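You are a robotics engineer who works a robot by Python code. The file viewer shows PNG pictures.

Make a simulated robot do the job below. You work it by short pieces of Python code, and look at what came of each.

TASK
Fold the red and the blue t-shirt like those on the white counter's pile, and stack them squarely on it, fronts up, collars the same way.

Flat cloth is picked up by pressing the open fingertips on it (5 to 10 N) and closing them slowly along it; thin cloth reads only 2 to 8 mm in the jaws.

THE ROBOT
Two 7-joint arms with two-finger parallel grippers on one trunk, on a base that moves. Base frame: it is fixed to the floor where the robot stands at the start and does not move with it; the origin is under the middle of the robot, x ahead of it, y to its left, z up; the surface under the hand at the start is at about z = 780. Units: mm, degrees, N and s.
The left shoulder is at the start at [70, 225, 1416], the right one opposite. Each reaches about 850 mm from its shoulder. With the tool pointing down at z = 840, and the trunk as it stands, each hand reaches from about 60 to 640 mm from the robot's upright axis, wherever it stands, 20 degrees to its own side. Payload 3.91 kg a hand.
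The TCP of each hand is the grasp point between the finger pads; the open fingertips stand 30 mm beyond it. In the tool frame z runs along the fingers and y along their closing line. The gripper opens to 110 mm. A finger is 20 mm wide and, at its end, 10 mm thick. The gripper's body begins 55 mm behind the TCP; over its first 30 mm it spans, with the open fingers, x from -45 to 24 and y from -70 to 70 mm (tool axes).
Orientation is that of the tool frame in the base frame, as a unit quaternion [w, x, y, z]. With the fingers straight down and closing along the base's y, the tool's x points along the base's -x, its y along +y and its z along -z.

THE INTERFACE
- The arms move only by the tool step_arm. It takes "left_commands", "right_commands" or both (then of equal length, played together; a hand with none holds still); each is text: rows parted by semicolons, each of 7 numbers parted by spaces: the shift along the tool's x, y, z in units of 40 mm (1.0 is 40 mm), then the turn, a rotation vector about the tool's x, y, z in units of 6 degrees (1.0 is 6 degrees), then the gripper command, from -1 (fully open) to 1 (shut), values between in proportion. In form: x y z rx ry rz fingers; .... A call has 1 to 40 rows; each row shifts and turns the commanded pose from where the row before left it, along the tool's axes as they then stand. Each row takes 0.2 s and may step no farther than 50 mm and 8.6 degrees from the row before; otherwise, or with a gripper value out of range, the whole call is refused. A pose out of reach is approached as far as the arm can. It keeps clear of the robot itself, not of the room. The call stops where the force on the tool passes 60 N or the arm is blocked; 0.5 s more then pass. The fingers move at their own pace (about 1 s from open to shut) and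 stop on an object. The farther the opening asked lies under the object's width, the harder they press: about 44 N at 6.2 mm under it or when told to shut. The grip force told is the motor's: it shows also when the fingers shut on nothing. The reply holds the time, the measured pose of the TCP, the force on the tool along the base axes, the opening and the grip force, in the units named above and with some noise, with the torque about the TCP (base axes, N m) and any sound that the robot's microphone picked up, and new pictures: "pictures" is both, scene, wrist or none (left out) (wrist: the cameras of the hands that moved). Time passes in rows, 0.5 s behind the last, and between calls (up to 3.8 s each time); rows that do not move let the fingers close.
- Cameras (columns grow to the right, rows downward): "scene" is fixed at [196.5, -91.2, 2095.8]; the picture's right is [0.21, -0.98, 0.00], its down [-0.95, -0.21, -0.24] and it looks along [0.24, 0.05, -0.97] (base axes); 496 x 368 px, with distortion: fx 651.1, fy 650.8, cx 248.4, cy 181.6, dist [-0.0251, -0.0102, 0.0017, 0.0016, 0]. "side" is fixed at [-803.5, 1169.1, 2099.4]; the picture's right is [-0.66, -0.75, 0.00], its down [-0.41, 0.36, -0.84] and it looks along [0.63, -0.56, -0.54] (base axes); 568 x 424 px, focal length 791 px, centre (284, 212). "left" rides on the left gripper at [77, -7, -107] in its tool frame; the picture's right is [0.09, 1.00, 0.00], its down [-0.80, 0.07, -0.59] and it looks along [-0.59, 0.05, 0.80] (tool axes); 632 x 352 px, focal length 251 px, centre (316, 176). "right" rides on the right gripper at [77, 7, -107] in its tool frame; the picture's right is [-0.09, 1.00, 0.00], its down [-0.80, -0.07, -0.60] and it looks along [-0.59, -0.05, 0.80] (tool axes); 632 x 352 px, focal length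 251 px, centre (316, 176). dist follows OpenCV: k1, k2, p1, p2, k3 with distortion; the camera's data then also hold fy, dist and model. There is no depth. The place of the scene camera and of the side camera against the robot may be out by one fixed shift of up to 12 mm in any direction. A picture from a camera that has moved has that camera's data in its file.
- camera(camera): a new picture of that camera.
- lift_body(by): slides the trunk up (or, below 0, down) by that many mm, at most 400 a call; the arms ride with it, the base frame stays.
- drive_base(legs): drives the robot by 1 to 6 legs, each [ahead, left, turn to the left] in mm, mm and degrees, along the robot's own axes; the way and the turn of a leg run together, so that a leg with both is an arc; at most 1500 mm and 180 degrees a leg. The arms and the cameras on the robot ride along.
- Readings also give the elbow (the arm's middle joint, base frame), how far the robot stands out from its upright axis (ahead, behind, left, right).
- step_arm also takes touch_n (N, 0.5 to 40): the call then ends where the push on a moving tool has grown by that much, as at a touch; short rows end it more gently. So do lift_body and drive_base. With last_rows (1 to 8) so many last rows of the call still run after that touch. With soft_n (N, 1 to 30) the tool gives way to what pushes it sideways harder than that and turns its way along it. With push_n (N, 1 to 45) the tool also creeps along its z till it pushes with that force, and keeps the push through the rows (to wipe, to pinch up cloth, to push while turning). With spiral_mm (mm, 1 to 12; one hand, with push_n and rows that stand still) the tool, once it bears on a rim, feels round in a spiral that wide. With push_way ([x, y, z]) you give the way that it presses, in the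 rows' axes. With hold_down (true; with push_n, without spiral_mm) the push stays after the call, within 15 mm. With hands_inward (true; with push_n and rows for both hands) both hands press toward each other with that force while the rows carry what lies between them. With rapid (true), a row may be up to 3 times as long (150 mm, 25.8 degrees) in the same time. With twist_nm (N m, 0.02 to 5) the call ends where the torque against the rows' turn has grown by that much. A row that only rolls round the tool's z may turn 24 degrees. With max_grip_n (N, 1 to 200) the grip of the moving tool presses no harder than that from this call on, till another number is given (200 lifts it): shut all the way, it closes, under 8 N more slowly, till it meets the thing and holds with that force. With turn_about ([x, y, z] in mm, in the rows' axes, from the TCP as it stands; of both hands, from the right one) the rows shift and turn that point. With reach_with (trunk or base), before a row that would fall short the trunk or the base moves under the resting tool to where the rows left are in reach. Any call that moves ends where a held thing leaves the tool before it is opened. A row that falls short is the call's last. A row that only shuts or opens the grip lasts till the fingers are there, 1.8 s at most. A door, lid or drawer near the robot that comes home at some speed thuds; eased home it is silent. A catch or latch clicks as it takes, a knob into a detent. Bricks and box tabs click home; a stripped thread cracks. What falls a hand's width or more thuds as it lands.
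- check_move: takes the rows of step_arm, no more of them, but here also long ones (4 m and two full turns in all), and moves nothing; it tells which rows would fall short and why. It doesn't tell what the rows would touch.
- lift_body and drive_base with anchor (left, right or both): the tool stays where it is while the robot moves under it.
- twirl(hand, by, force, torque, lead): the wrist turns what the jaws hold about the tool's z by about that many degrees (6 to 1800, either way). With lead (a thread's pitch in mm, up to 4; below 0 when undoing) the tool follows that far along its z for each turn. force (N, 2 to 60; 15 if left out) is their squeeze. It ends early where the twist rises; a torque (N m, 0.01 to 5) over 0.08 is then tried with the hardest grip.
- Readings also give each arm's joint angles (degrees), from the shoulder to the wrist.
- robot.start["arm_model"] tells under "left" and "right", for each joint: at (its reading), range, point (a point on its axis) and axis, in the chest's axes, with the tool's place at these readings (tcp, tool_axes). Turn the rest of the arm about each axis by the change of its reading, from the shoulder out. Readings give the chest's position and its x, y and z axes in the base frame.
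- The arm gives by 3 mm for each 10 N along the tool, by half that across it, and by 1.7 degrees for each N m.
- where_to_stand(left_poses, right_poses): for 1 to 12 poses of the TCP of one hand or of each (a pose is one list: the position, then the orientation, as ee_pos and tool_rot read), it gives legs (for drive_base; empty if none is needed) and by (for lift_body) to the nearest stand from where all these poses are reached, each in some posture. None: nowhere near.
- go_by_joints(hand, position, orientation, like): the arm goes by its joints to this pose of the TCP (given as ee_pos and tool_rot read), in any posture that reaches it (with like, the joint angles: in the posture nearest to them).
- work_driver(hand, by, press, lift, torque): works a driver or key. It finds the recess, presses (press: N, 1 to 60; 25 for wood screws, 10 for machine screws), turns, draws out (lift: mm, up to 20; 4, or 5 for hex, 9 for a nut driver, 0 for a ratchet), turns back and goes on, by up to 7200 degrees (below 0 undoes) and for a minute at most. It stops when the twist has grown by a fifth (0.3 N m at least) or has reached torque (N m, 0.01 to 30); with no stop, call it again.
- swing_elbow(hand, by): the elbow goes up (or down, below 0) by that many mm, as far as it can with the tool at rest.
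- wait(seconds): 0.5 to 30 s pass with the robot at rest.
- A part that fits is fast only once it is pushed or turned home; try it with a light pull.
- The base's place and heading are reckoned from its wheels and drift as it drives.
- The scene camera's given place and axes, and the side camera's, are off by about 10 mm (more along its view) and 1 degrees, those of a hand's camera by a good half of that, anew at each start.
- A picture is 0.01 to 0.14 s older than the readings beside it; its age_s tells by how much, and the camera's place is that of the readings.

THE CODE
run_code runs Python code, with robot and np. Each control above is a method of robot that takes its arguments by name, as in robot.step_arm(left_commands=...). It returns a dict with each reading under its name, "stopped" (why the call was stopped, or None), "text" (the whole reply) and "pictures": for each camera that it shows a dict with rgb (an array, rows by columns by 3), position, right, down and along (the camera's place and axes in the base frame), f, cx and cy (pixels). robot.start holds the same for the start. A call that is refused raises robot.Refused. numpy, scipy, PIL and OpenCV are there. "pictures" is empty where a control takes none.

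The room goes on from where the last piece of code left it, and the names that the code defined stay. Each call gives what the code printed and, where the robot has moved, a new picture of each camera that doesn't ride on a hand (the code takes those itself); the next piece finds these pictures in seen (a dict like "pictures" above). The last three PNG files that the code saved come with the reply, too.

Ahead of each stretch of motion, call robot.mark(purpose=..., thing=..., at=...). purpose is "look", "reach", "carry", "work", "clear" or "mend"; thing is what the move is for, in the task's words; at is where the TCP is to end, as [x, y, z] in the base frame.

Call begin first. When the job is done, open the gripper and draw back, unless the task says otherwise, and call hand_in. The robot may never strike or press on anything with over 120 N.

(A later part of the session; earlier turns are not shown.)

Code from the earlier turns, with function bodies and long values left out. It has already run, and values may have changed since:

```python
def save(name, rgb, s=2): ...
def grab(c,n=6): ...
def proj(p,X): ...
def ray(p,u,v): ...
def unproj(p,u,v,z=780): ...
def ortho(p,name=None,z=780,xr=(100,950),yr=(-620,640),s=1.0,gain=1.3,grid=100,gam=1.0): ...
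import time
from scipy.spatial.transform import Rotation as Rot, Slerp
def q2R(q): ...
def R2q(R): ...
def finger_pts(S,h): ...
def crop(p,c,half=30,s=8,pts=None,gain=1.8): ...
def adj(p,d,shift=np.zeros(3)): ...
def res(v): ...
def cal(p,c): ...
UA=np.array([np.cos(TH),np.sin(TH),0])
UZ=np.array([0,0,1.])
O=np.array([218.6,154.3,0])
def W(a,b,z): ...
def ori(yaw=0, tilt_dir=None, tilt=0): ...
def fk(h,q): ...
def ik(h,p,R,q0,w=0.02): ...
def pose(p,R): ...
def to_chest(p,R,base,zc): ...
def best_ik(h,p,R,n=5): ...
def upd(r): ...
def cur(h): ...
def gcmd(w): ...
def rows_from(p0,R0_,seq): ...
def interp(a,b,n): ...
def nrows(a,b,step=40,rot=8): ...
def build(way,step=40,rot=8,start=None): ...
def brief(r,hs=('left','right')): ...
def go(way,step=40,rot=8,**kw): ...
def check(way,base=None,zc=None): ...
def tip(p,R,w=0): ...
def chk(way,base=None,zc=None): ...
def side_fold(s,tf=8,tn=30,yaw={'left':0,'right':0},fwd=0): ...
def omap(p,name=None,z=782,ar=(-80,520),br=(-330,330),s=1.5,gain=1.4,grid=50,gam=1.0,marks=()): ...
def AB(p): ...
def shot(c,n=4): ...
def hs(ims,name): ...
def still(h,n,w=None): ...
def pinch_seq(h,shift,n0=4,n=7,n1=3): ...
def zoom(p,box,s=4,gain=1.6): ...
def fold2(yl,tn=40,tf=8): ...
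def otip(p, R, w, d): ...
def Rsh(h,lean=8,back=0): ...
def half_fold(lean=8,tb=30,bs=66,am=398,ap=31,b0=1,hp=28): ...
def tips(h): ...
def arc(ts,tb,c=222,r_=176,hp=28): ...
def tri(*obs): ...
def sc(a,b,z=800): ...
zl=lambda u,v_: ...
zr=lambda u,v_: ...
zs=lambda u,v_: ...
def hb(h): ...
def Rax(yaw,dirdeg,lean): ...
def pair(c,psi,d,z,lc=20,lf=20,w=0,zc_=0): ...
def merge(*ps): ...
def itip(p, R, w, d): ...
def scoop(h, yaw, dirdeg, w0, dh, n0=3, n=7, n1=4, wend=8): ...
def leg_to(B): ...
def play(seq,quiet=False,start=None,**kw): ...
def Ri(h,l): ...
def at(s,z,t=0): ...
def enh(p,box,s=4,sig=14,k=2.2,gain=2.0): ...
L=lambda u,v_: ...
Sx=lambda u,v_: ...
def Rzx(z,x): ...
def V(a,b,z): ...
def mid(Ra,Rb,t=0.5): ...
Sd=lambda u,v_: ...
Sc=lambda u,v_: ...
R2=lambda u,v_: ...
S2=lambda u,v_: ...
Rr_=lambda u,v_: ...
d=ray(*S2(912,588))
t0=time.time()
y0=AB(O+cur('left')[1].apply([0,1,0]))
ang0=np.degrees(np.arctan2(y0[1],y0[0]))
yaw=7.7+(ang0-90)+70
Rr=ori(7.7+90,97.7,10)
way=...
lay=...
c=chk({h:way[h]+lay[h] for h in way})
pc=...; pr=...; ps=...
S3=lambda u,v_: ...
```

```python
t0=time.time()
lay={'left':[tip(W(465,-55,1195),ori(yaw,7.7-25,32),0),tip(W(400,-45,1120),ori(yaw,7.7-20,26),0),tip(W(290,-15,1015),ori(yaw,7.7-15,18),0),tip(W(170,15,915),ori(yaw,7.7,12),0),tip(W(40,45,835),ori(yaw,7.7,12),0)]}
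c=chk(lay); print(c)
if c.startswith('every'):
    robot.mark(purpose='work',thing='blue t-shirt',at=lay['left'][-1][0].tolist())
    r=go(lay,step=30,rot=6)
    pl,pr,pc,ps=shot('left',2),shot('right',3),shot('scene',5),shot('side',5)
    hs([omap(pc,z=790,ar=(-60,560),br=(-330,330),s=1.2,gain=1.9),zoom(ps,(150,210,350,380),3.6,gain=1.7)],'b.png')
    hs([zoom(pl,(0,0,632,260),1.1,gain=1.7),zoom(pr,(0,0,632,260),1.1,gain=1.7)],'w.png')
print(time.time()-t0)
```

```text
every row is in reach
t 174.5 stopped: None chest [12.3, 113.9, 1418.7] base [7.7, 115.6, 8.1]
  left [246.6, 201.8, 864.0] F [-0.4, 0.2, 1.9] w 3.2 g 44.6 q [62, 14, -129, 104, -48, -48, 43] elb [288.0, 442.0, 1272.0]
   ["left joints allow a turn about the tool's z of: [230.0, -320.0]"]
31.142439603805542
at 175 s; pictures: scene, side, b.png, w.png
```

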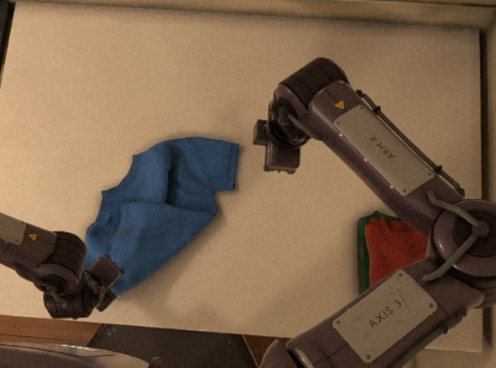

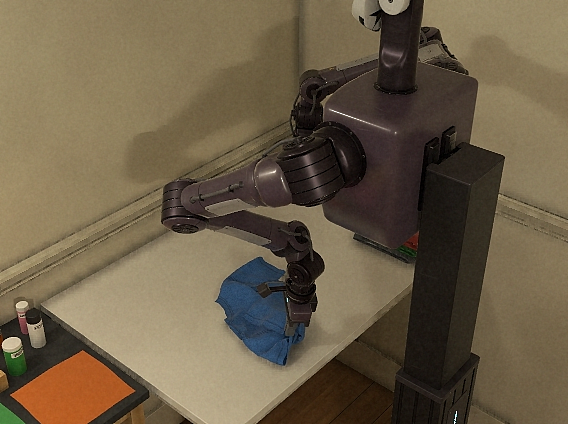

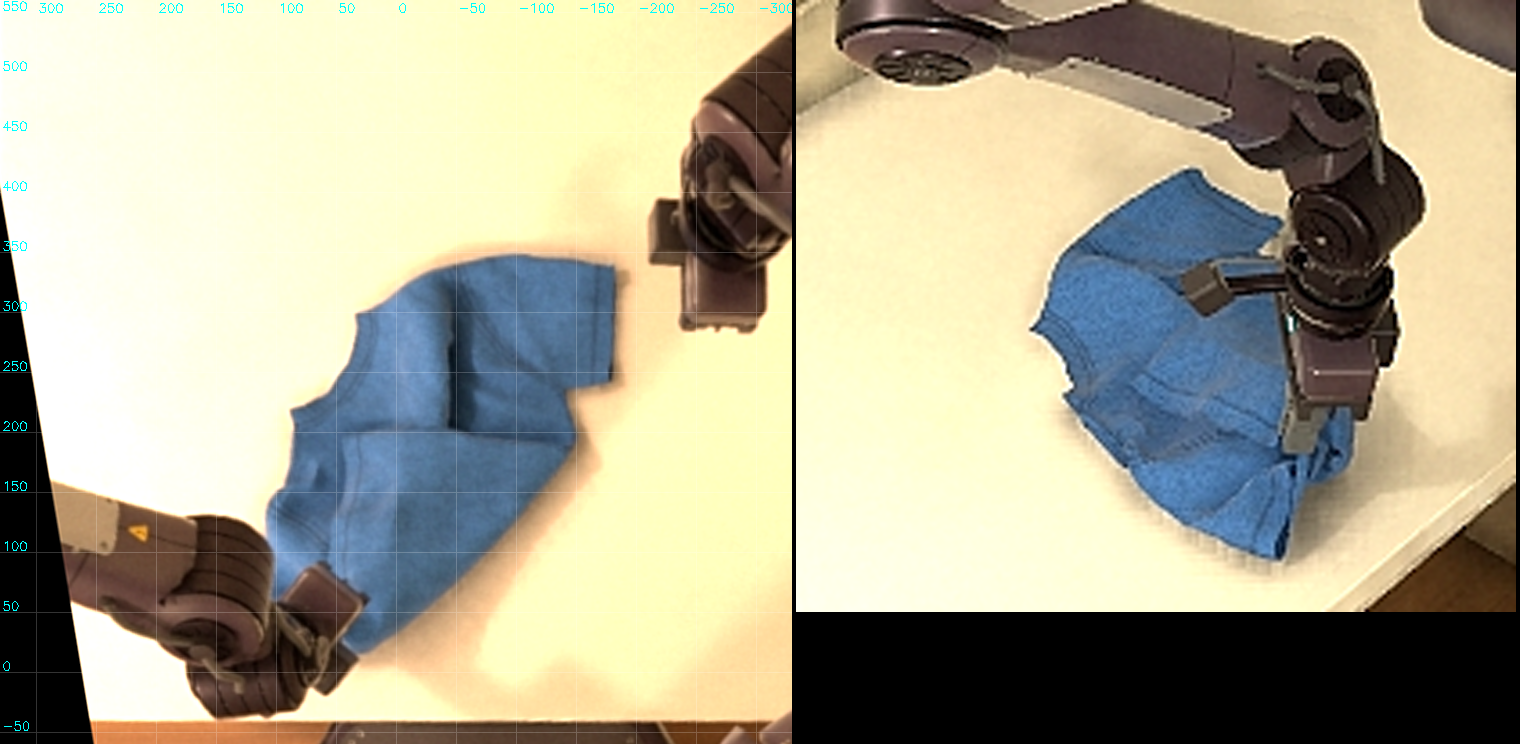

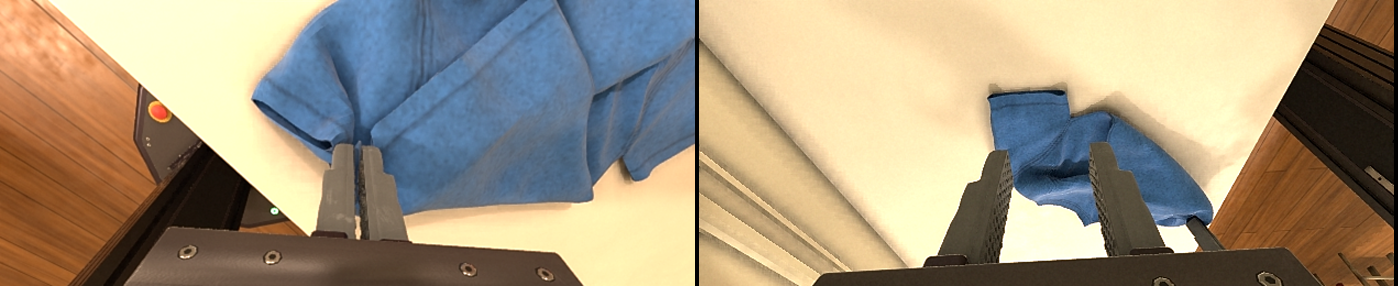

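```python
t0=time.time()
p,R=cur('left')
AX=7.7+50
Rl=ori(AX-90); Rr=ori(AX+90)
robot.mark(purpose='reach',thing='blue t-shirt',at=W(130,100,812).tolist())
way={'left':[(p+5*UZ,R,40),tip(W(70,75,900),mid(R,Rl,0.6),40),tip(W(125,125,900),Rl,40)],'right':[(*cur('right'),40),tip(W(300,-150,940),mid(cur('right')[1],Rr),40),tip(W(320,-75,900),Rr,40)]}
c=chk(way); print(c)
if c.startswith('every'):
    seq=build(way,step=25); seq={h:seq[h][:1]*2+seq[h] for h in seq}
    r=play(seq)
    pl,pr,pc,ps=shot('left',4),shot('right',4),shot('scene',5),shot('side',5)
    hs([omap(pl,z=786,ar=(0,300),br=(-80,200),s=2.3,gain=1.7),omap(pr,z=786,ar=(150,420),br=(-200,80),s=2.3,gain=1.7)],'m.png')
    hs([omap(pc,z=786,ar=(-60,460),br=(-280,280),s=1.3,gain=1.7),zoom(ps,(170,230,350,380),3.8,gain=1.7)],'b.png')
    hs([zoom(pl,(0,0,632,260),1.2,gain=1.7),zoom(pr,(0,0,632,260),1.2,gain=1.7)],'w.png')
print(time.time()-t0)
```

```text
every row is in reach
t 178.7 stopped: None chest [13.1, 116.3, 1419.4] base [7.7, 115.6, 8.1]
  left [325.9, 295.2, 931.1] F [-1.1, 1.4, 1.3] w 40.3 g 0.0 q [58, 39, -98, 105, -68, -31, 111] elb [224.0, 550.0, 1289.0]
  right [546.9, 121.7, 929.2] F [-0.9, -0.2, -0.5] w 40.7 g 0.0 q [78, 7, -119, 58, -58, 4, 6] elb [399.0, -76.0, 1346.0]
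   ["left joints allow a turn about the tool's z of: [300.0, -70.0]", "right joints allow a turn about the tool's z of: [310.0, -200.0]"]
11.529502153396606
at 179 s; pictures: scene, side, m.png, b.png, w.png
```

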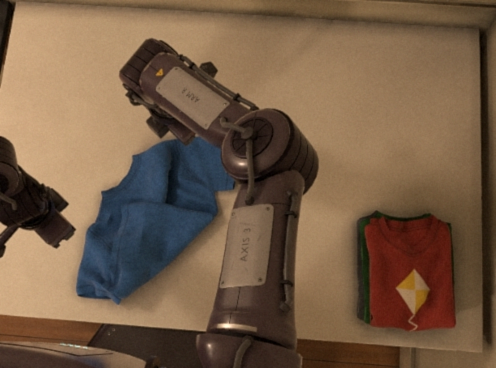

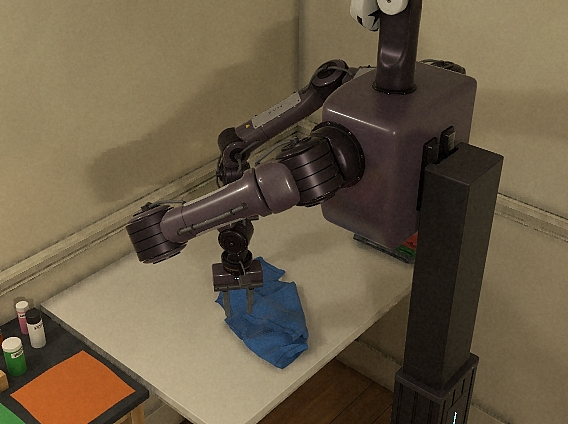

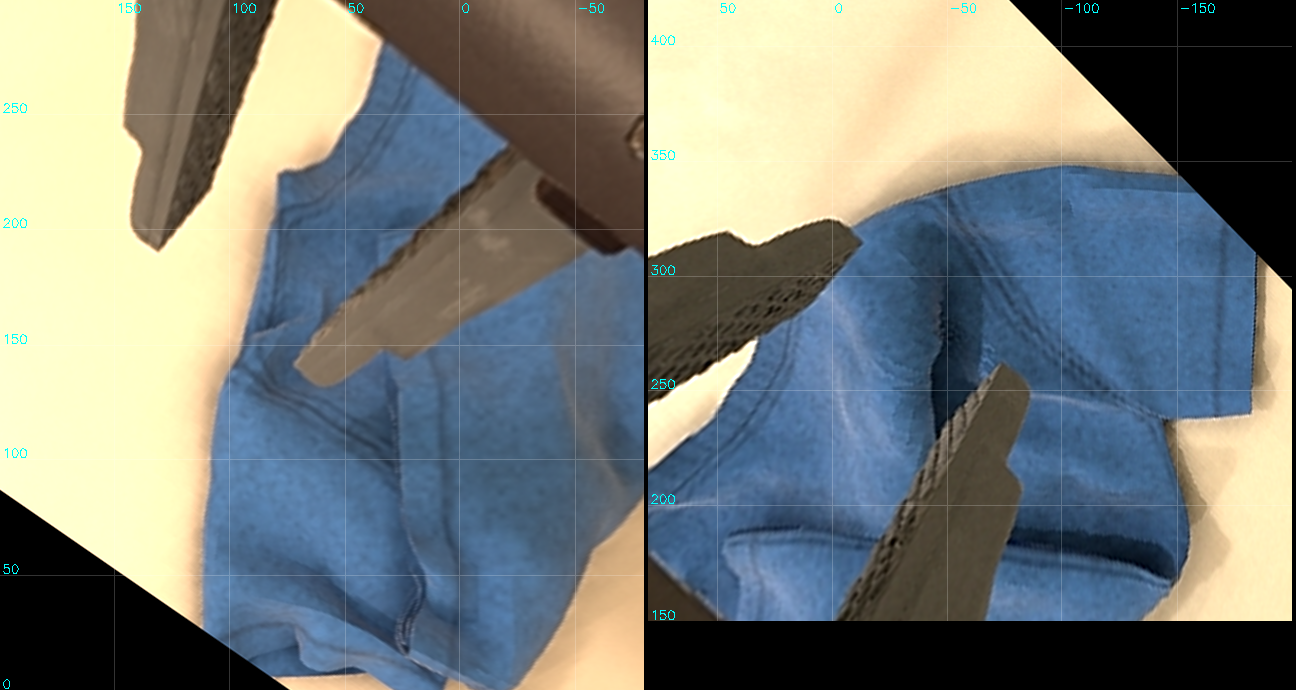

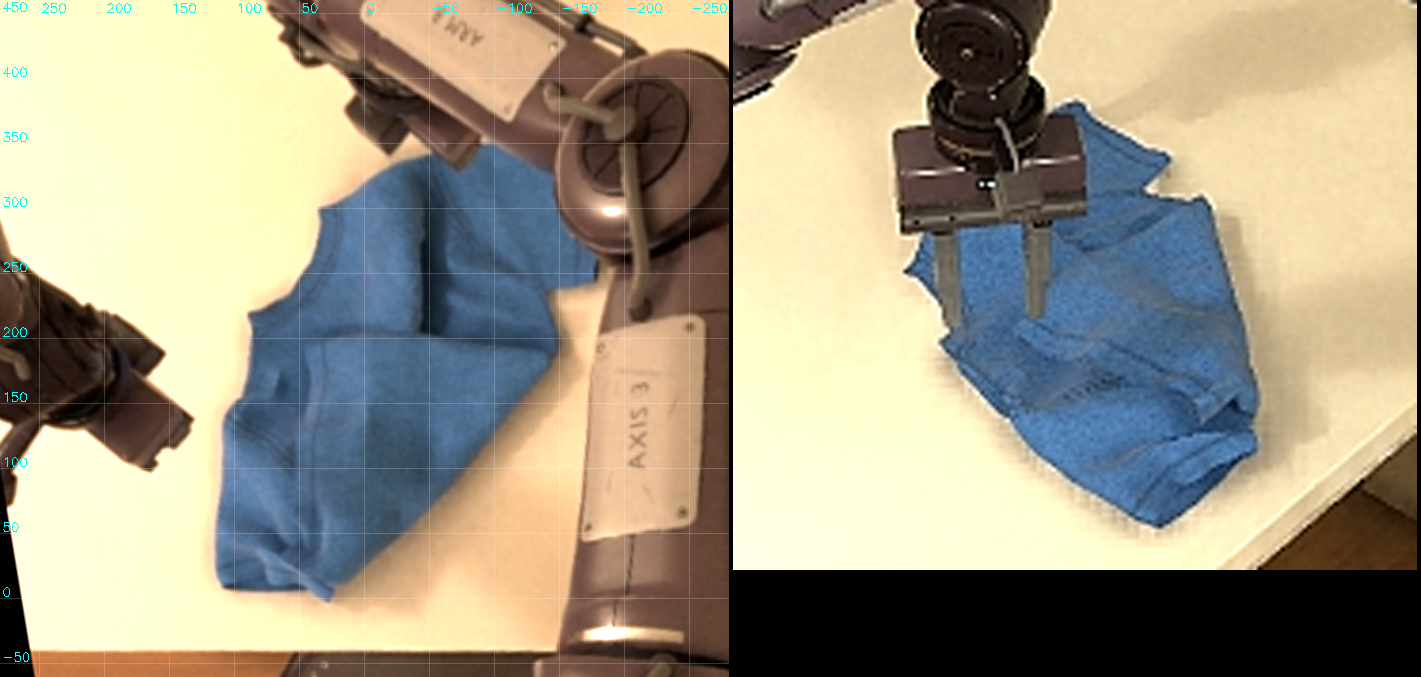

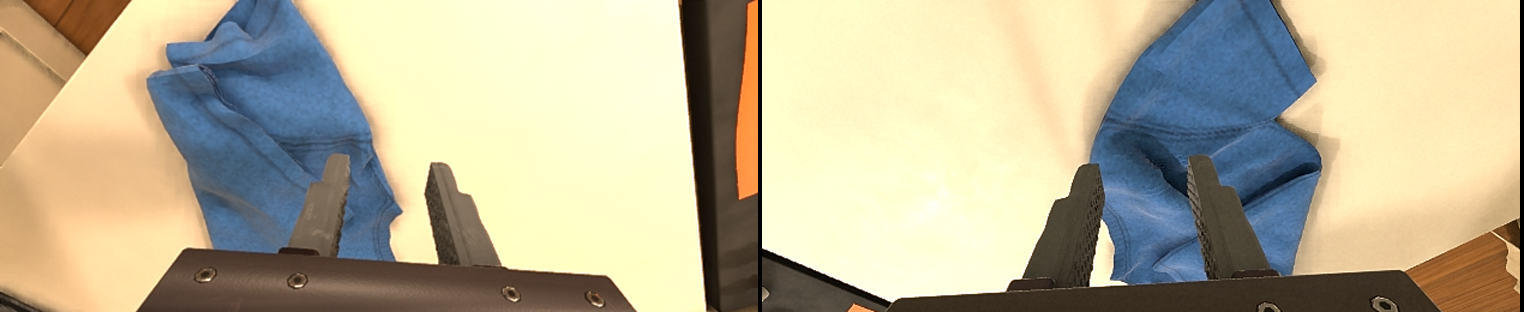

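```python
t0=time.time()
robot.mark(purpose='reach',thing='blue t-shirt',at=W(110,77,812).tolist())
Rl=ori(7.7+55-90); Rr=ori(7.7+48+90)
ul=V(np.cos(np.radians(55)),np.sin(np.radians(55)),0); ur=V(np.cos(np.radians(48)),np.sin(np.radians(48)),0)
r=go({'left':[tip(W(118,88,935),Rl,38)],'right':[tip(W(325,-66,935),Rr,38)]},quiet=True)
r=upd(robot.lift_body(by=-110)); print(tips('left'),tips('right'))
pl,pr=shot('left',3),shot('right',3)
hs([omap(pl,z=798,ar=(40,220),br=(0,180),s=3,gain=1.7,marks=[(118+19*.57,88+19*.82),(118-19*.57,88-19*.82)]),omap(pr,z=788,ar=(240,420),br=(-160,20),s=3,gain=1.7,marks=[(325+19*.67,-66+19*.74),(325-19*.67,-66-19*.74)])],'m.png')
brief(r)
```

```text
[117.5  88.1 825.3] [324.6 -66.  826. ]
t 181.5 stopped: None chest [12.5, 116.0, 1309.7] base [7.7, 115.6, 8.1]
  left [323.1, 257.4, 855.3] F [-0.9, -0.4, 1.2] w 37.4 g 0.0 q [64, 34, -99, 109, -74, -29, 128] elb [253.0, 528.0, 1191.0]
  right [549.1, 132.4, 856.0] F [-0.1, -1.0, 0.3] w 37.8 g 0.1 q [82, 8, -118, 62, -61, 6, 10] elb [404.0, -78.0, 1259.0]
at 182 s; pictures: scene, side, m.png
```

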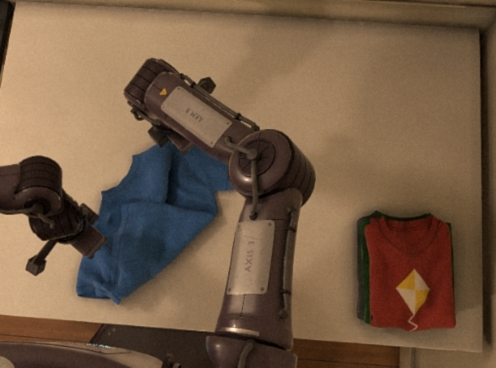

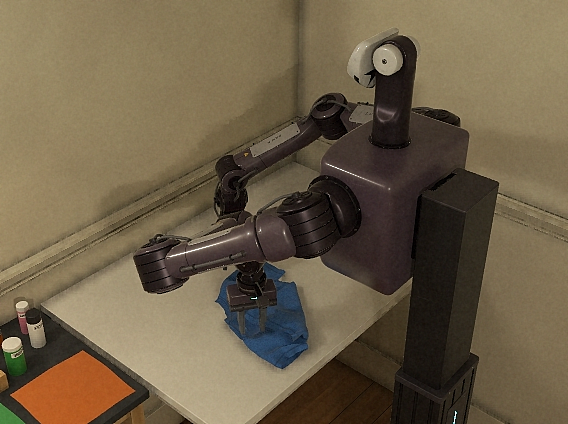

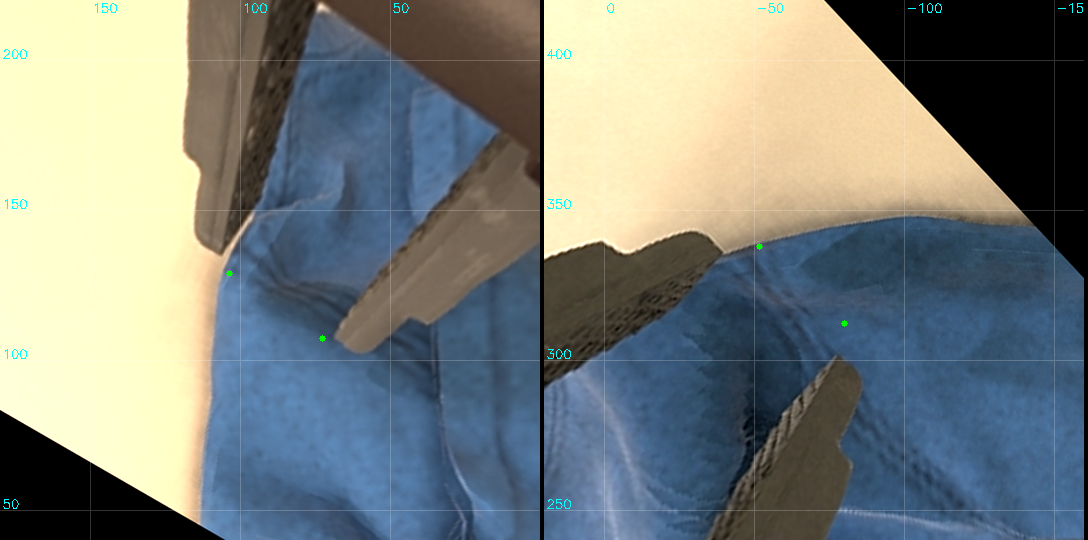

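```python
t0=time.time()
r=go({'left':[tip(W(118,88,786),Rl,38)],'right':[tip(W(324,-67,785),Rr,38)]},step=16,touch_n=12)
r=play({'left':pinch_seq('left',-12*ul,n0=4,n=6,n1=5),'right':pinch_seq('right',-12*ur,n0=4,n=6,n1=5)},push_n=8)
hs([zoom(shot(h),(130,0,500,230),2,gain=1.7) for h in('left','right')],'w.png')
print(tips('left'),tips('right'),time.time()-t0)
```

```text
t 183.6 stopped: None chest [12.6, 116.2, 1309.7] base [7.7, 115.6, 8.1]
  left [324.0, 257.7, 815.6] F [0.3, -0.4, 2.3] w 37.4 g 0.0 q [60, 32, -101, 103, -68, -31, 122] elb [247.0, 522.0, 1173.0]
  right [548.8, 131.4, 813.3] F [0.9, 0.6, 1.7] w 37.8 g 0.1 q [77, 5, -120, 54, -57, 6, 7] elb [397.0, -63.0, 1232.0]
   ["left joints allow a turn about the tool's z of: [310.0, -60.0]", "right joints allow a turn about the tool's z of: [290.0, -200.0]"]
t 186.8 stopped: None chest [11.3, 116.4, 1309.8] base [7.7, 115.6, 8.1]
  left [319.1, 247.8, 811.7] F [1.2, 2.9, 8.0] w 3.2 g 41.4 q [59, 31, -101, 102, -68, -32, 122] elb [249.0, 515.0, 1168.0]
  right [543.5, 123.6, 812.6] F [1.6, 3.8, 7.6] w 3.2 g 44.3 q [77, 7, -119, 58, -56, 4, 8] elb [398.0, -76.0, 1232.0]
   ["left joints allow a turn about the tool's z of: [320.0, -60.0]", "right joints allow a turn about the tool's z of: [300.0, -200.0]"]
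[112.3  79.1 781.7] [318.  -73.8 782.6] 19.074957370758057
at 187 s; pictures: scene, side, w.png
```

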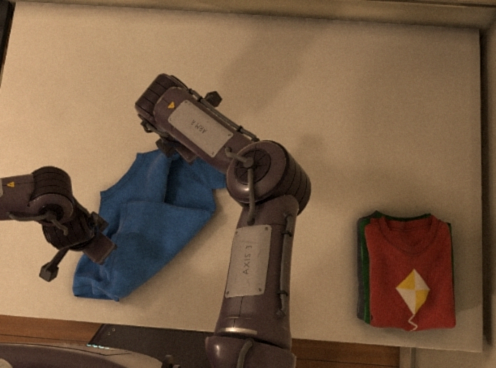

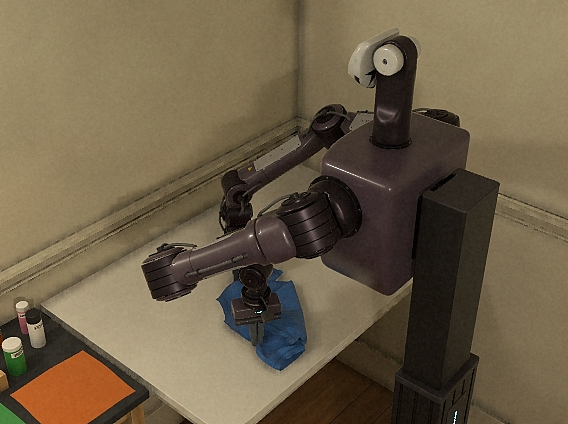

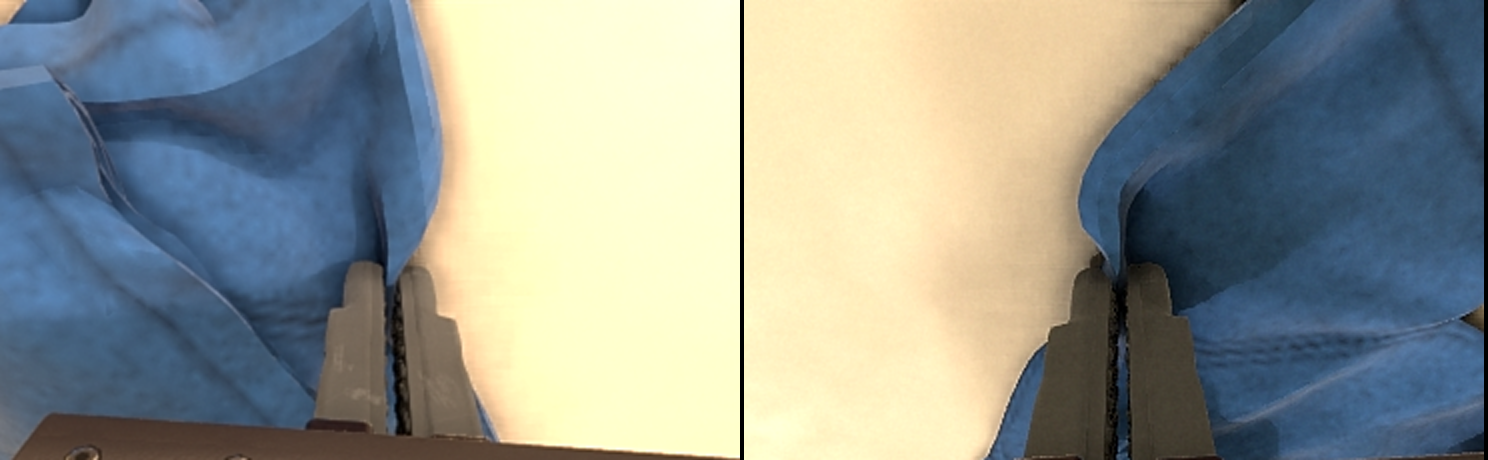

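```python
t0=time.time()
def sh(c,ax,d,z,lean=0,back=0,dl=0,dr=0):
    # both shoulders: centre c=(a,b), shirt axis ax (deg from the counter's depth), d apart
    l=V(-np.sin(np.radians(ax)),np.cos(np.radians(ax)),0); out={}
    for h,s,dy in(('left',1,dl),('right',-1,dr)):
        R=Rot.from_rotvec(-l*np.radians(back))*ori(7.7+ax+dy-90*s,7.7+ax-90*s,lean)
        out[h]=tip(W(c[0],c[1],z)+s*l*d/2,R,0)
    return out
w=merge(sh((212,3),50,258,860,5,0,3,-2),sh((200,0),32,265,1000,12),sh((195,0),12,270,1140,20,8),sh((195,0),0,272,1250,25,12))
c=chk(w); print(c)
if c.startswith('every'):
    robot.mark(purpose='work',thing='blue t-shirt',at=w['left'][-1][0].tolist())
    r=go(w,step=35,rot=7)
    pl,pr,pc,ps=shot('left',2),shot('right',2),shot('scene',2),shot('side',2)
    hs([zoom(pc,(0,60,330,330),2.2,gain=2),zoom(ps,(130,100,350,350),3,gain=1.7)],'b.png')
    hs([zoom(pl,(0,0,632,260),1.2,gain=1.7),zoom(pr,(0,0,632,260),1.2,gain=1.7)],'w.png')
print(tips('left'),tips('right'),time.time()-t0)
```

```text
every row is in reach
t 191.4 stopped: None chest [11.1, 115.4, 1309.4] base [7.7, 115.6, 8.1]
  left [387.5, 324.8, 1273.9] F [0.2, 0.6, 0.9] w 3.2 g 41.7 q [134, 63, -98, 124, -75, 35, 70] elb [117.0, 620.0, 1413.0]
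  right [425.5, 31.0, 1273.5] F [0.2, 1.5, -0.8] w 2.9 g 44.3 q [131, 62, -94, 125, -75, 34, 73] elb [263.0, -335.0, 1411.0]
   ["left joints allow a turn about the tool's z of: [240.0, -100.0]", "right joints allow a turn about the tool's z of: [100.0, -250.0]"]
[ 195.8  133.8 1247.2] [ 193.8 -137.2 1246.8] 24.172155141830444
at 192 s; pictures: scene, side, b.png, w.png
```

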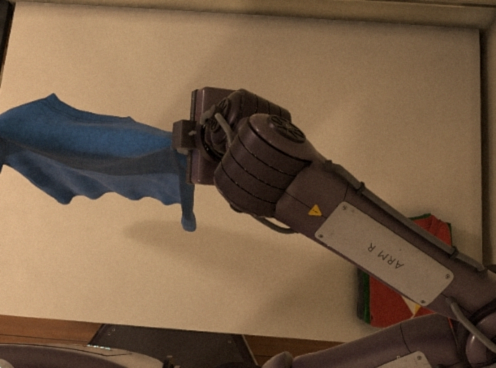

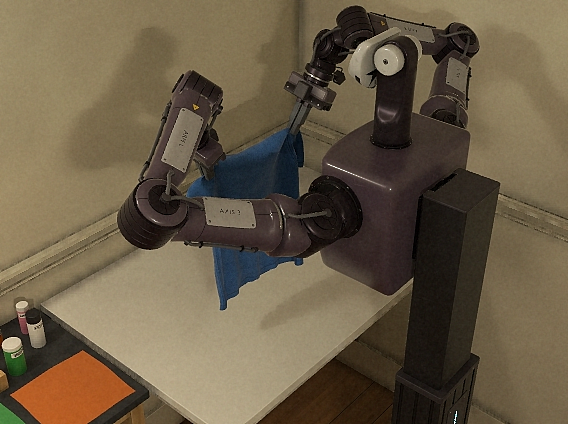

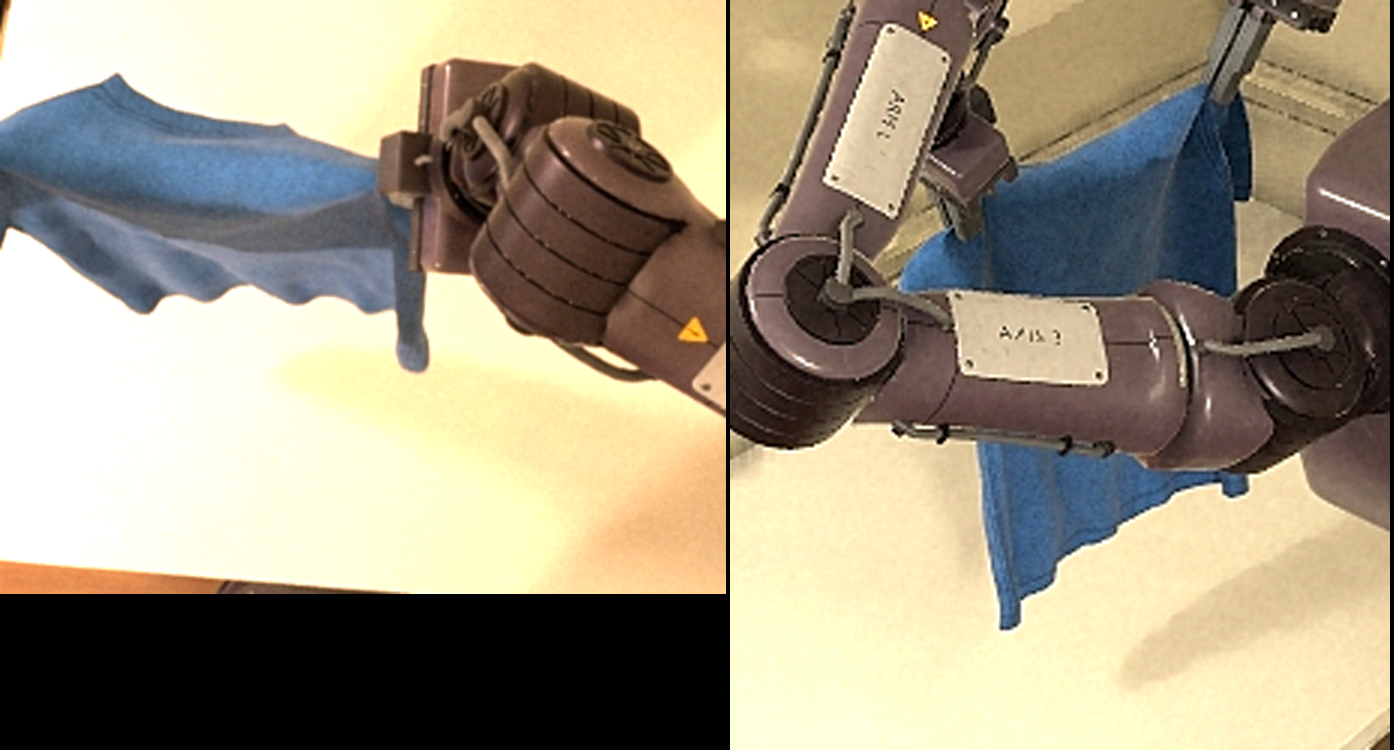

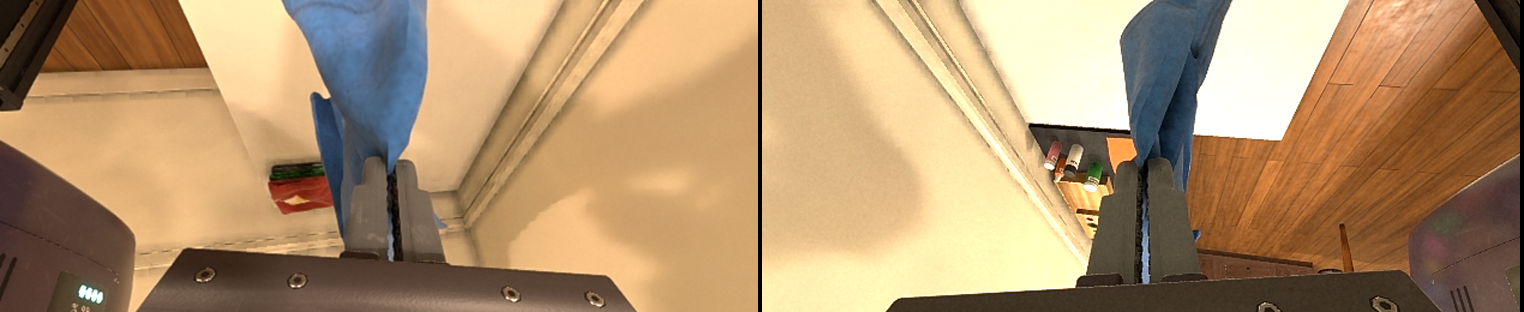

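```python
hs([omap(p,z=0,ar=(-1500,200),br=(-900,1300),s=0.33,grid=250,gain=1.7) for p in (pl,pr)],'m.png')
Bb=(*W(-405,-10,0)[:2],7.7)
w1=merge(sh((-85,0),0,280,1235,25,5),sh((-90,0),0,282,1050,18,0),sh((-85,0),0,282,860,12,0),sh((-45,0),0,282,818,10,-5),sh((60,0),0,282,808,8,-5),sh((185,0),0,282,806,8,0))
print(chk(w1,Bb))
```

```text
every row is in reach
at 193 s; pictures: scene, side, m.png
```

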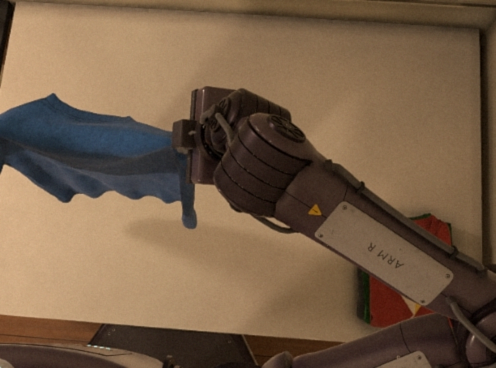

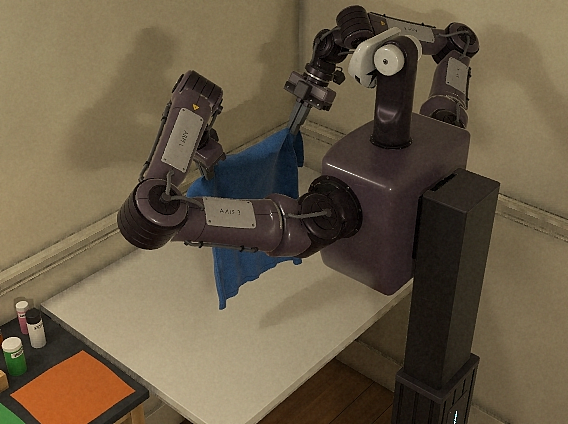

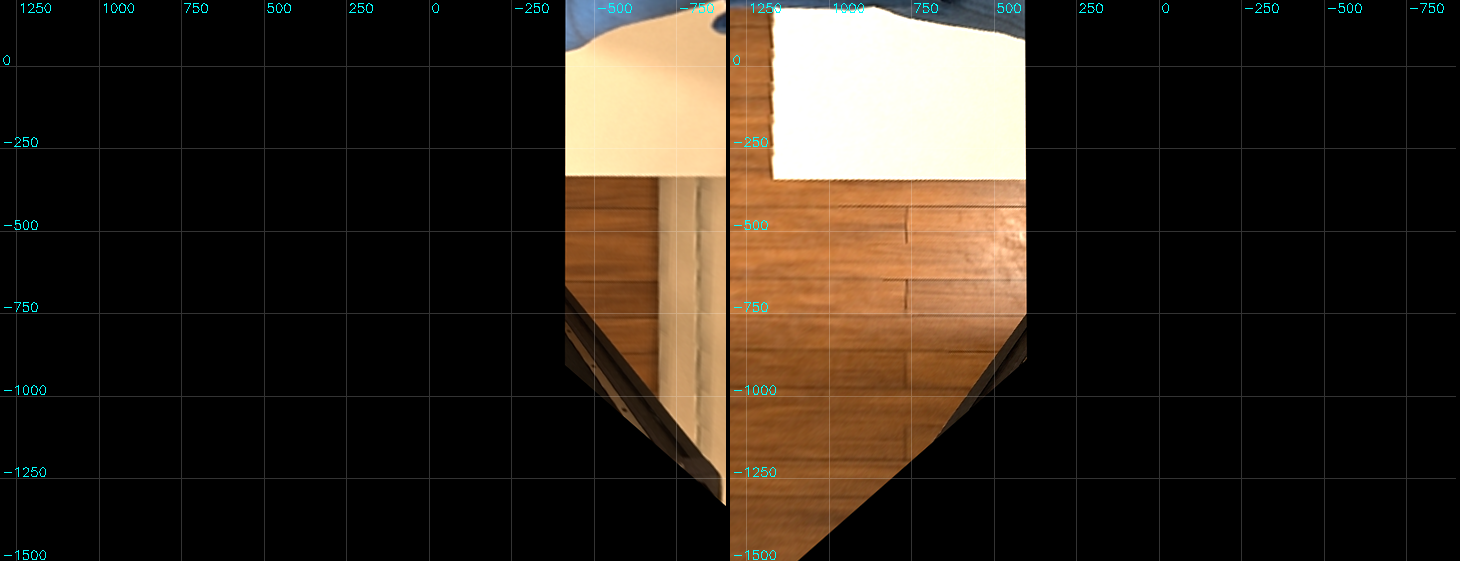

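```python
t0=time.time()
robot.mark(purpose='work',thing='blue t-shirt',at=W(380,141,820).tolist())
r=upd(robot.drive_base(legs=[leg_to(Bb)])); brief(r)
if not r['stopped']:
    r=go({h:w1[h][:3] for h in w1},step=35,rot=7)
    a=zoom(shot('side',2),(160,200,400,424),3,gain=1.7)
    r=go({h:w1[h][3:5] for h in w1},step=20,rot=7)
    pl,pr,pc,ps=shot('left',2),shot('right',2),shot('scene',3),shot('side',2)
    hs([a,zoom(ps,(160,200,400,424),3,gain=1.7)],'b.png')
    hs([zoom(pl,(0,0,632,260),1.2,gain=1.7),zoom(pr,(0,0,632,260),1.2,gain=1.7)],'w.png')
print(tips('left'),tips('right'),time.time()-t0)
```

```text
t 195.4 stopped: None chest [-178.7, 89.6, 1309.4] base [-182.8, 88.3, 8.2]
  left [198.8, 297.7, 1274.4] F [0.1, 1.5, 0.4] w 3.2 g 40.1 q [134, 63, -98, 124, -75, 35, 70] elb [-69.0, 594.0, 1413.0]
  right [235.3, 3.3, 1274.2] F [-0.4, 1.2, -0.6] w 2.9 g 44.3 q [131, 62, -94, 125, -75, 34, 73] elb [73.0, -362.0, 1411.0]
t 199.6 stopped: None chest [-176.2, 90.1, 1309.8] base [-182.7, 88.3, 8.2]
  left [117.5, 289.0, 889.1] F [-0.4, 1.2, 1.3] w 3.2 g 40.8 q [87, 53, -124, 123, -48, -15, 61] elb [16.0, 576.0, 1290.0]
  right [156.6, -2.3, 888.7] F [-1.0, 1.7, 0.2] w 2.9 g 44.1 q [87, 49, -124, 123, -48, -16, 65] elb [156.0, -309.0, 1287.0]
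   ["left joints allow a turn about the tool's z of: [240.0, -110.0]", "right joints allow a turn about the tool's z of: [110.0, -240.0]"]
t 202.1 stopped: None chest [-175.4, 90.3, 1310.2] base [-182.7, 88.3, 8.2]
  left [260.5, 306.1, 837.9] F [-2.1, 0.8, 1.1] w 3.2 g 40.5 q [83, 31, -121, 84, -51, 6, 54] elb [97.0, 498.0, 1268.0]
  right [299.5, 19.1, 838.2] F [-0.6, 0.0, -0.3] w 2.9 g 44.2 q [82, 30, -120, 84, -51, 6, 56] elb [201.0, -219.0, 1264.0]
   ["left joints allow a turn about the tool's z of: [240.0, -130.0]", "right joints allow a turn about the tool's z of: [130.0, -240.0]"]
[ 59.3 140.6 808.3] [  59.4 -140.4  808.6] 31.844018697738647
at 203 s; pictures: scene, side, b.png, w.png
```

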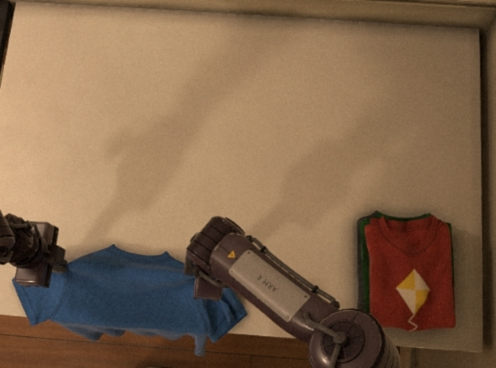

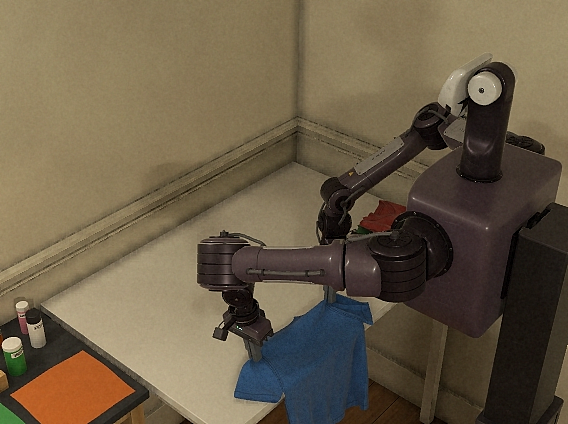

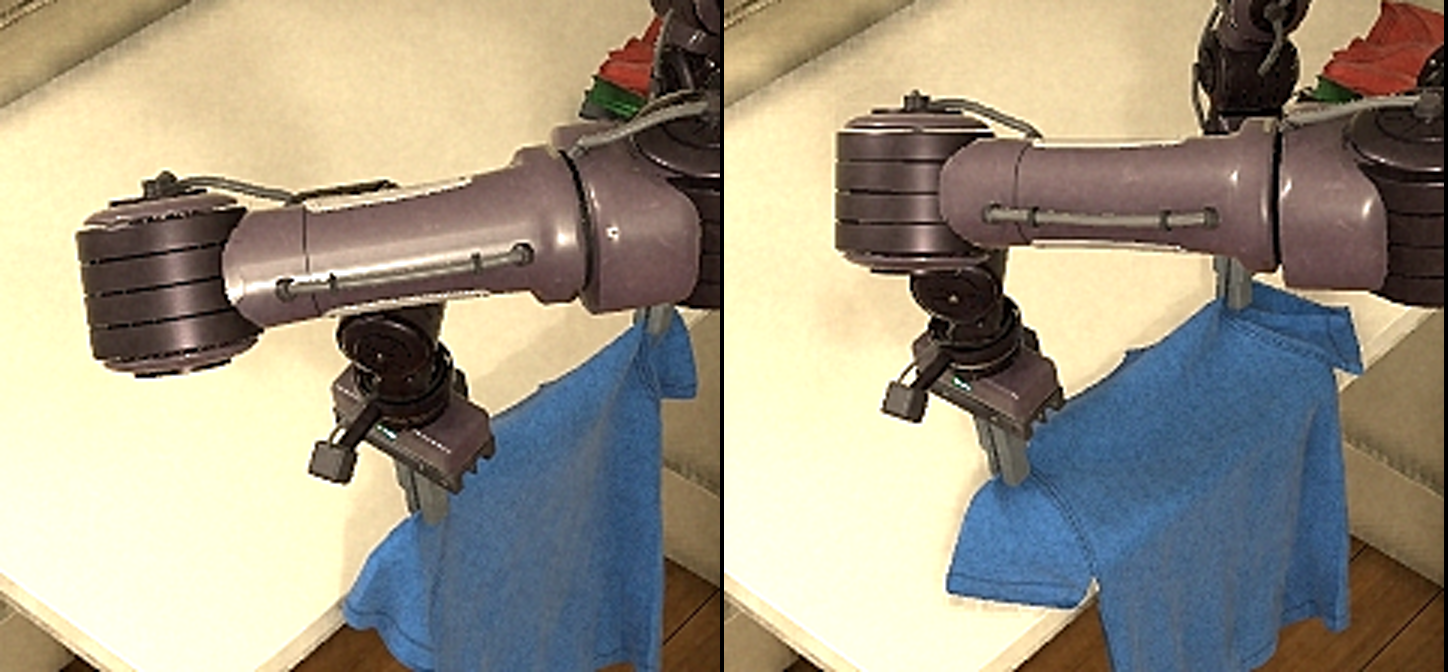

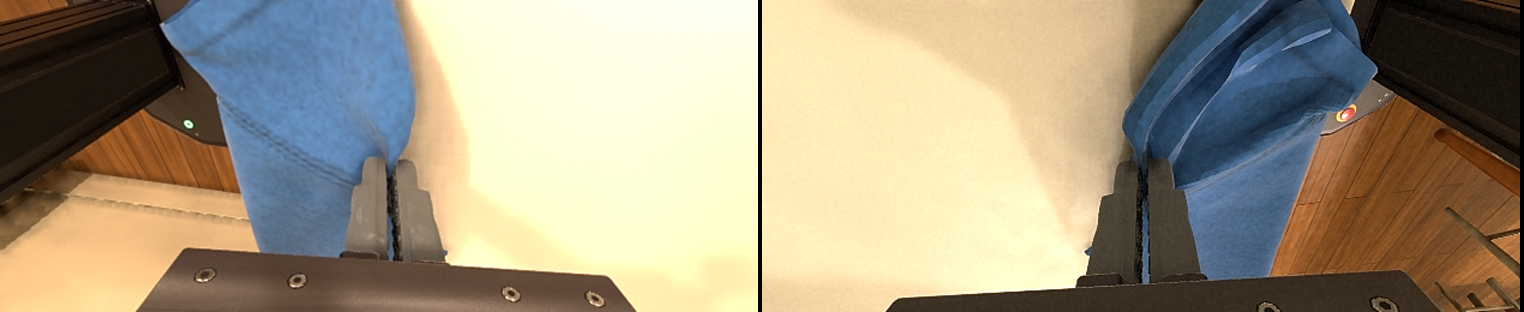

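```python
t0=time.time()
robot.mark(purpose='work',thing='blue t-shirt',at=W(380,141,820).tolist())
r=go(merge(sh((185,0),0,284,798,6,0)),step=22,rot=7)
B1=(*W(-210,-5,0)[:2],7.7)
r=upd(robot.drive_base(legs=[leg_to(B1)])); brief(r)
pl,pr,pc,ps=shot('left',2),shot('right',2),shot('scene',5),shot('side',4)
hs([omap(pc,z=784,ar=(-80,500),br=(-310,310),s=1.2,gain=1.7),zoom(ps,(120,220,370,400),3,gain=1.6)],'b.png')
hs([zoom(pl,(0,0,632,260),1.2,gain=1.7),zoom(pr,(0,0,632,260),1.2,gain=1.7)],'w.png')
print(tips('left'),tips('right'),time.time()-t0)
```

```text
t 204.9 stopped: None chest [-173.8, 90.3, 1310.2] base [-182.7, 88.3, 8.2]
  left [382.4, 323.0, 827.4] F [0.4, 0.6, 1.3] w 3.2 g 40.8 q [80, 14, -124, 50, -50, 18, 45] elb [135.0, 417.0, 1247.0]
  right [421.5, 34.9, 827.1] F [-0.8, 0.5, -0.3] w 2.9 g 43.9 q [80, 12, -124, 50, -50, 18, 47] elb [213.0, -131.0, 1246.0]
   ["left joints allow a turn about the tool's z of: [230.0, -300.0]", "right joints allow a turn about the tool's z of: [290.0, -230.0]"]
t 207.6 stopped: None chest [18.8, 122.9, 1310.2] base [11.3, 120.9, 7.1]
  left [577.7, 348.1, 827.4] F [-0.2, 0.5, 1.6] w 3.2 g 40.3 q [80, 14, -124, 50, -50, 18, 45] elb [332.0, 445.0, 1247.0]
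  right [613.2, 60.0, 827.0] F [-0.5, 0.9, -0.3] w 2.9 g 44.2 q [80, 12, -124, 50, -50, 18, 47] elb [403.0, -103.0, 1246.0]
[381.7 140.9 797.6] [ 378.5 -143.2  797.2] 21.31709885597229
at 208 s; pictures: scene, side, b.png, w.png
```

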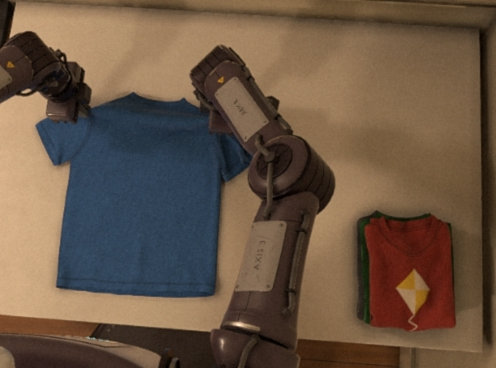

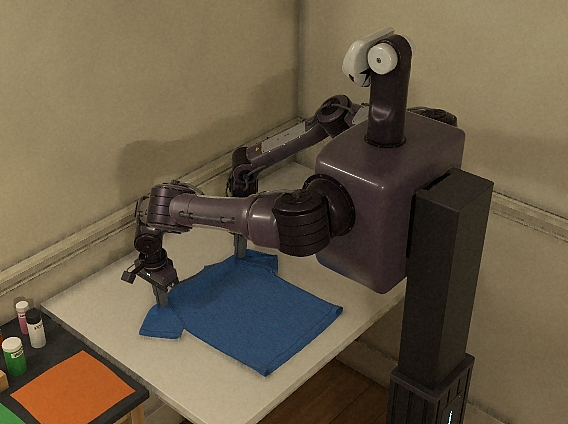

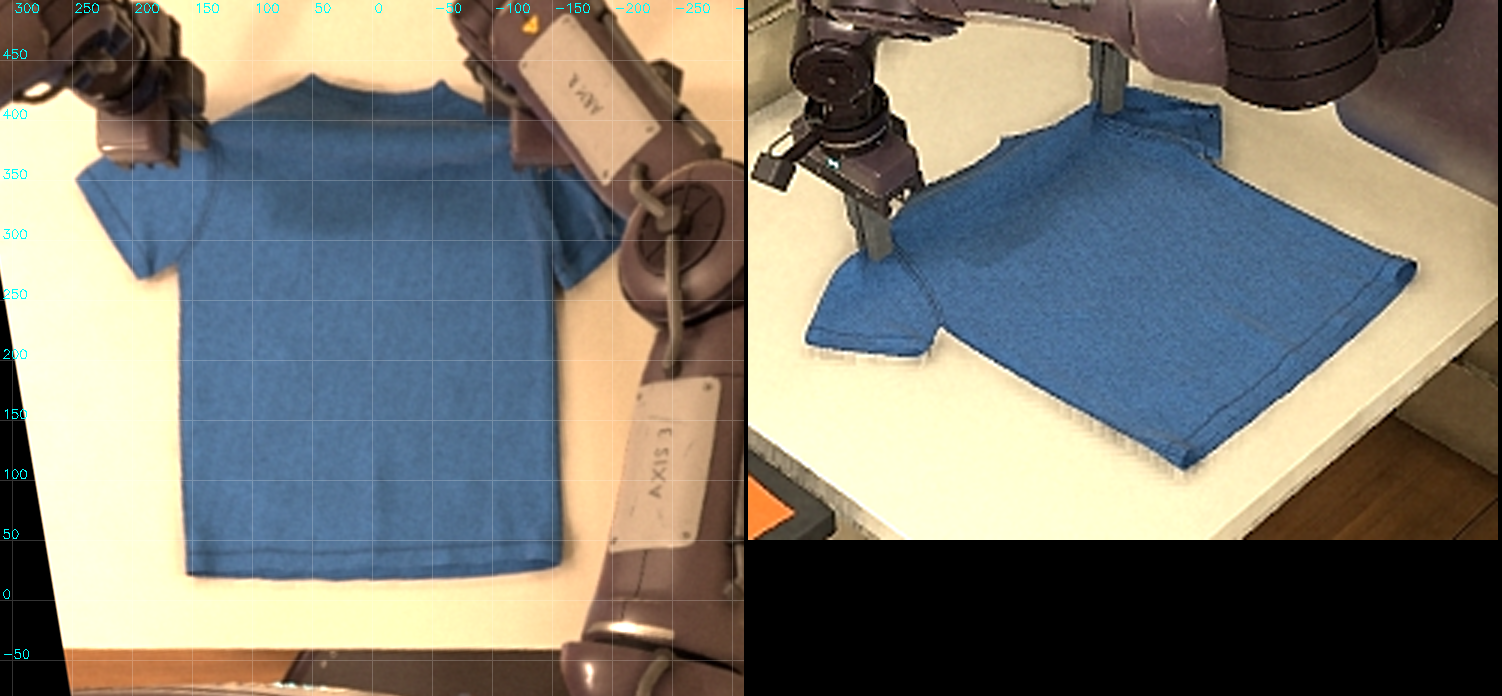

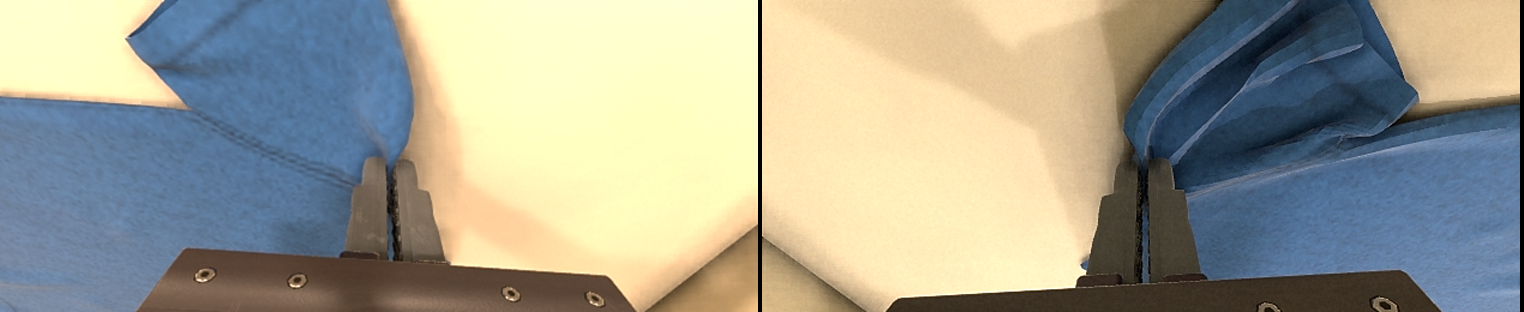

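```python
t0=time.time()
way={}
for h,b in(('left',141),('right',-143)):
    way[h]=[tip(W(380,b,789),Rsh(h,4,2),0),itip(W(378,b,789),Rsh(h,4,4),26,-UA),itip(W(380,b,787),Rsh(h,4,8),30,-UA),itip(W(412,b,786.5),Rsh(h,4,10),30,-UA),itip(W(405,b*1.15,835),Rsh(h,4,8),30,-UA),tip(W(340,b*1.3,900),Rsh(h,0,0),34)]
c=chk(way); print(c)
if c.startswith('every'):
    robot.mark(purpose='clear',thing='blue t-shirt',at=way['left'][-1][0].tolist())
    s1=build({h:way[h][:4] for h in way},step=9); s1={h:s1[h][:2]+[s1[h][1]]*2+s1[h][2:] for h in s1}
    s2=build({h:way[h][4:] for h in way},step=30,start={h:way[h][3] for h in way})
    r=play({h:s1[h]+s2[h] for h in way})
    pl,pr,pc,ps=shot('left',3),shot('right',3),shot('scene',5),shot('side',4)
    hs([omap(pc,z=784,ar=(-80,500),br=(-310,310),s=1.2,gain=1.7),zoom(ps,(120,220,370,400),3,gain=1.6)],'b.png')
    hs([omap(pl,z=784,ar=(200,480),br=(0,280),s=2.5,gain=1.7),omap(pr,z=784,ar=(200,480),br=(-280,0),s=2.5,gain=1.9)],'m.png')
print(tips('left'),tips('right'),time.time()-t0)
```

```text
every row is in reach
t 211.6 stopped: None chest [18.9, 123.1, 1310.2] base [11.3, 120.9, 7.1]
  left [530.6, 381.5, 930.4] F [0.4, 0.3, 1.6] w 33.1 g 0.1 q [95, 29, -121, 79, -62, 9, 52] elb [305.0, 517.0, 1324.0]
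  right [581.0, 15.4, 930.0] F [-0.4, -1.4, -1.0] w 33.1 g 0.0 q [95, 26, -121, 78, -62, 10, 52] elb [398.0, -175.0, 1324.0]
   ["left joints allow a turn about the tool's z of: [230.0, -130.0]", "right joints allow a turn about the tool's z of: [130.0, -240.0]"]
[339.6 183.3 900.4] [ 340.6 -186.2  900. ] 15.574696779251099
at 212 s; pictures: scene, side, b.png, m.png
```

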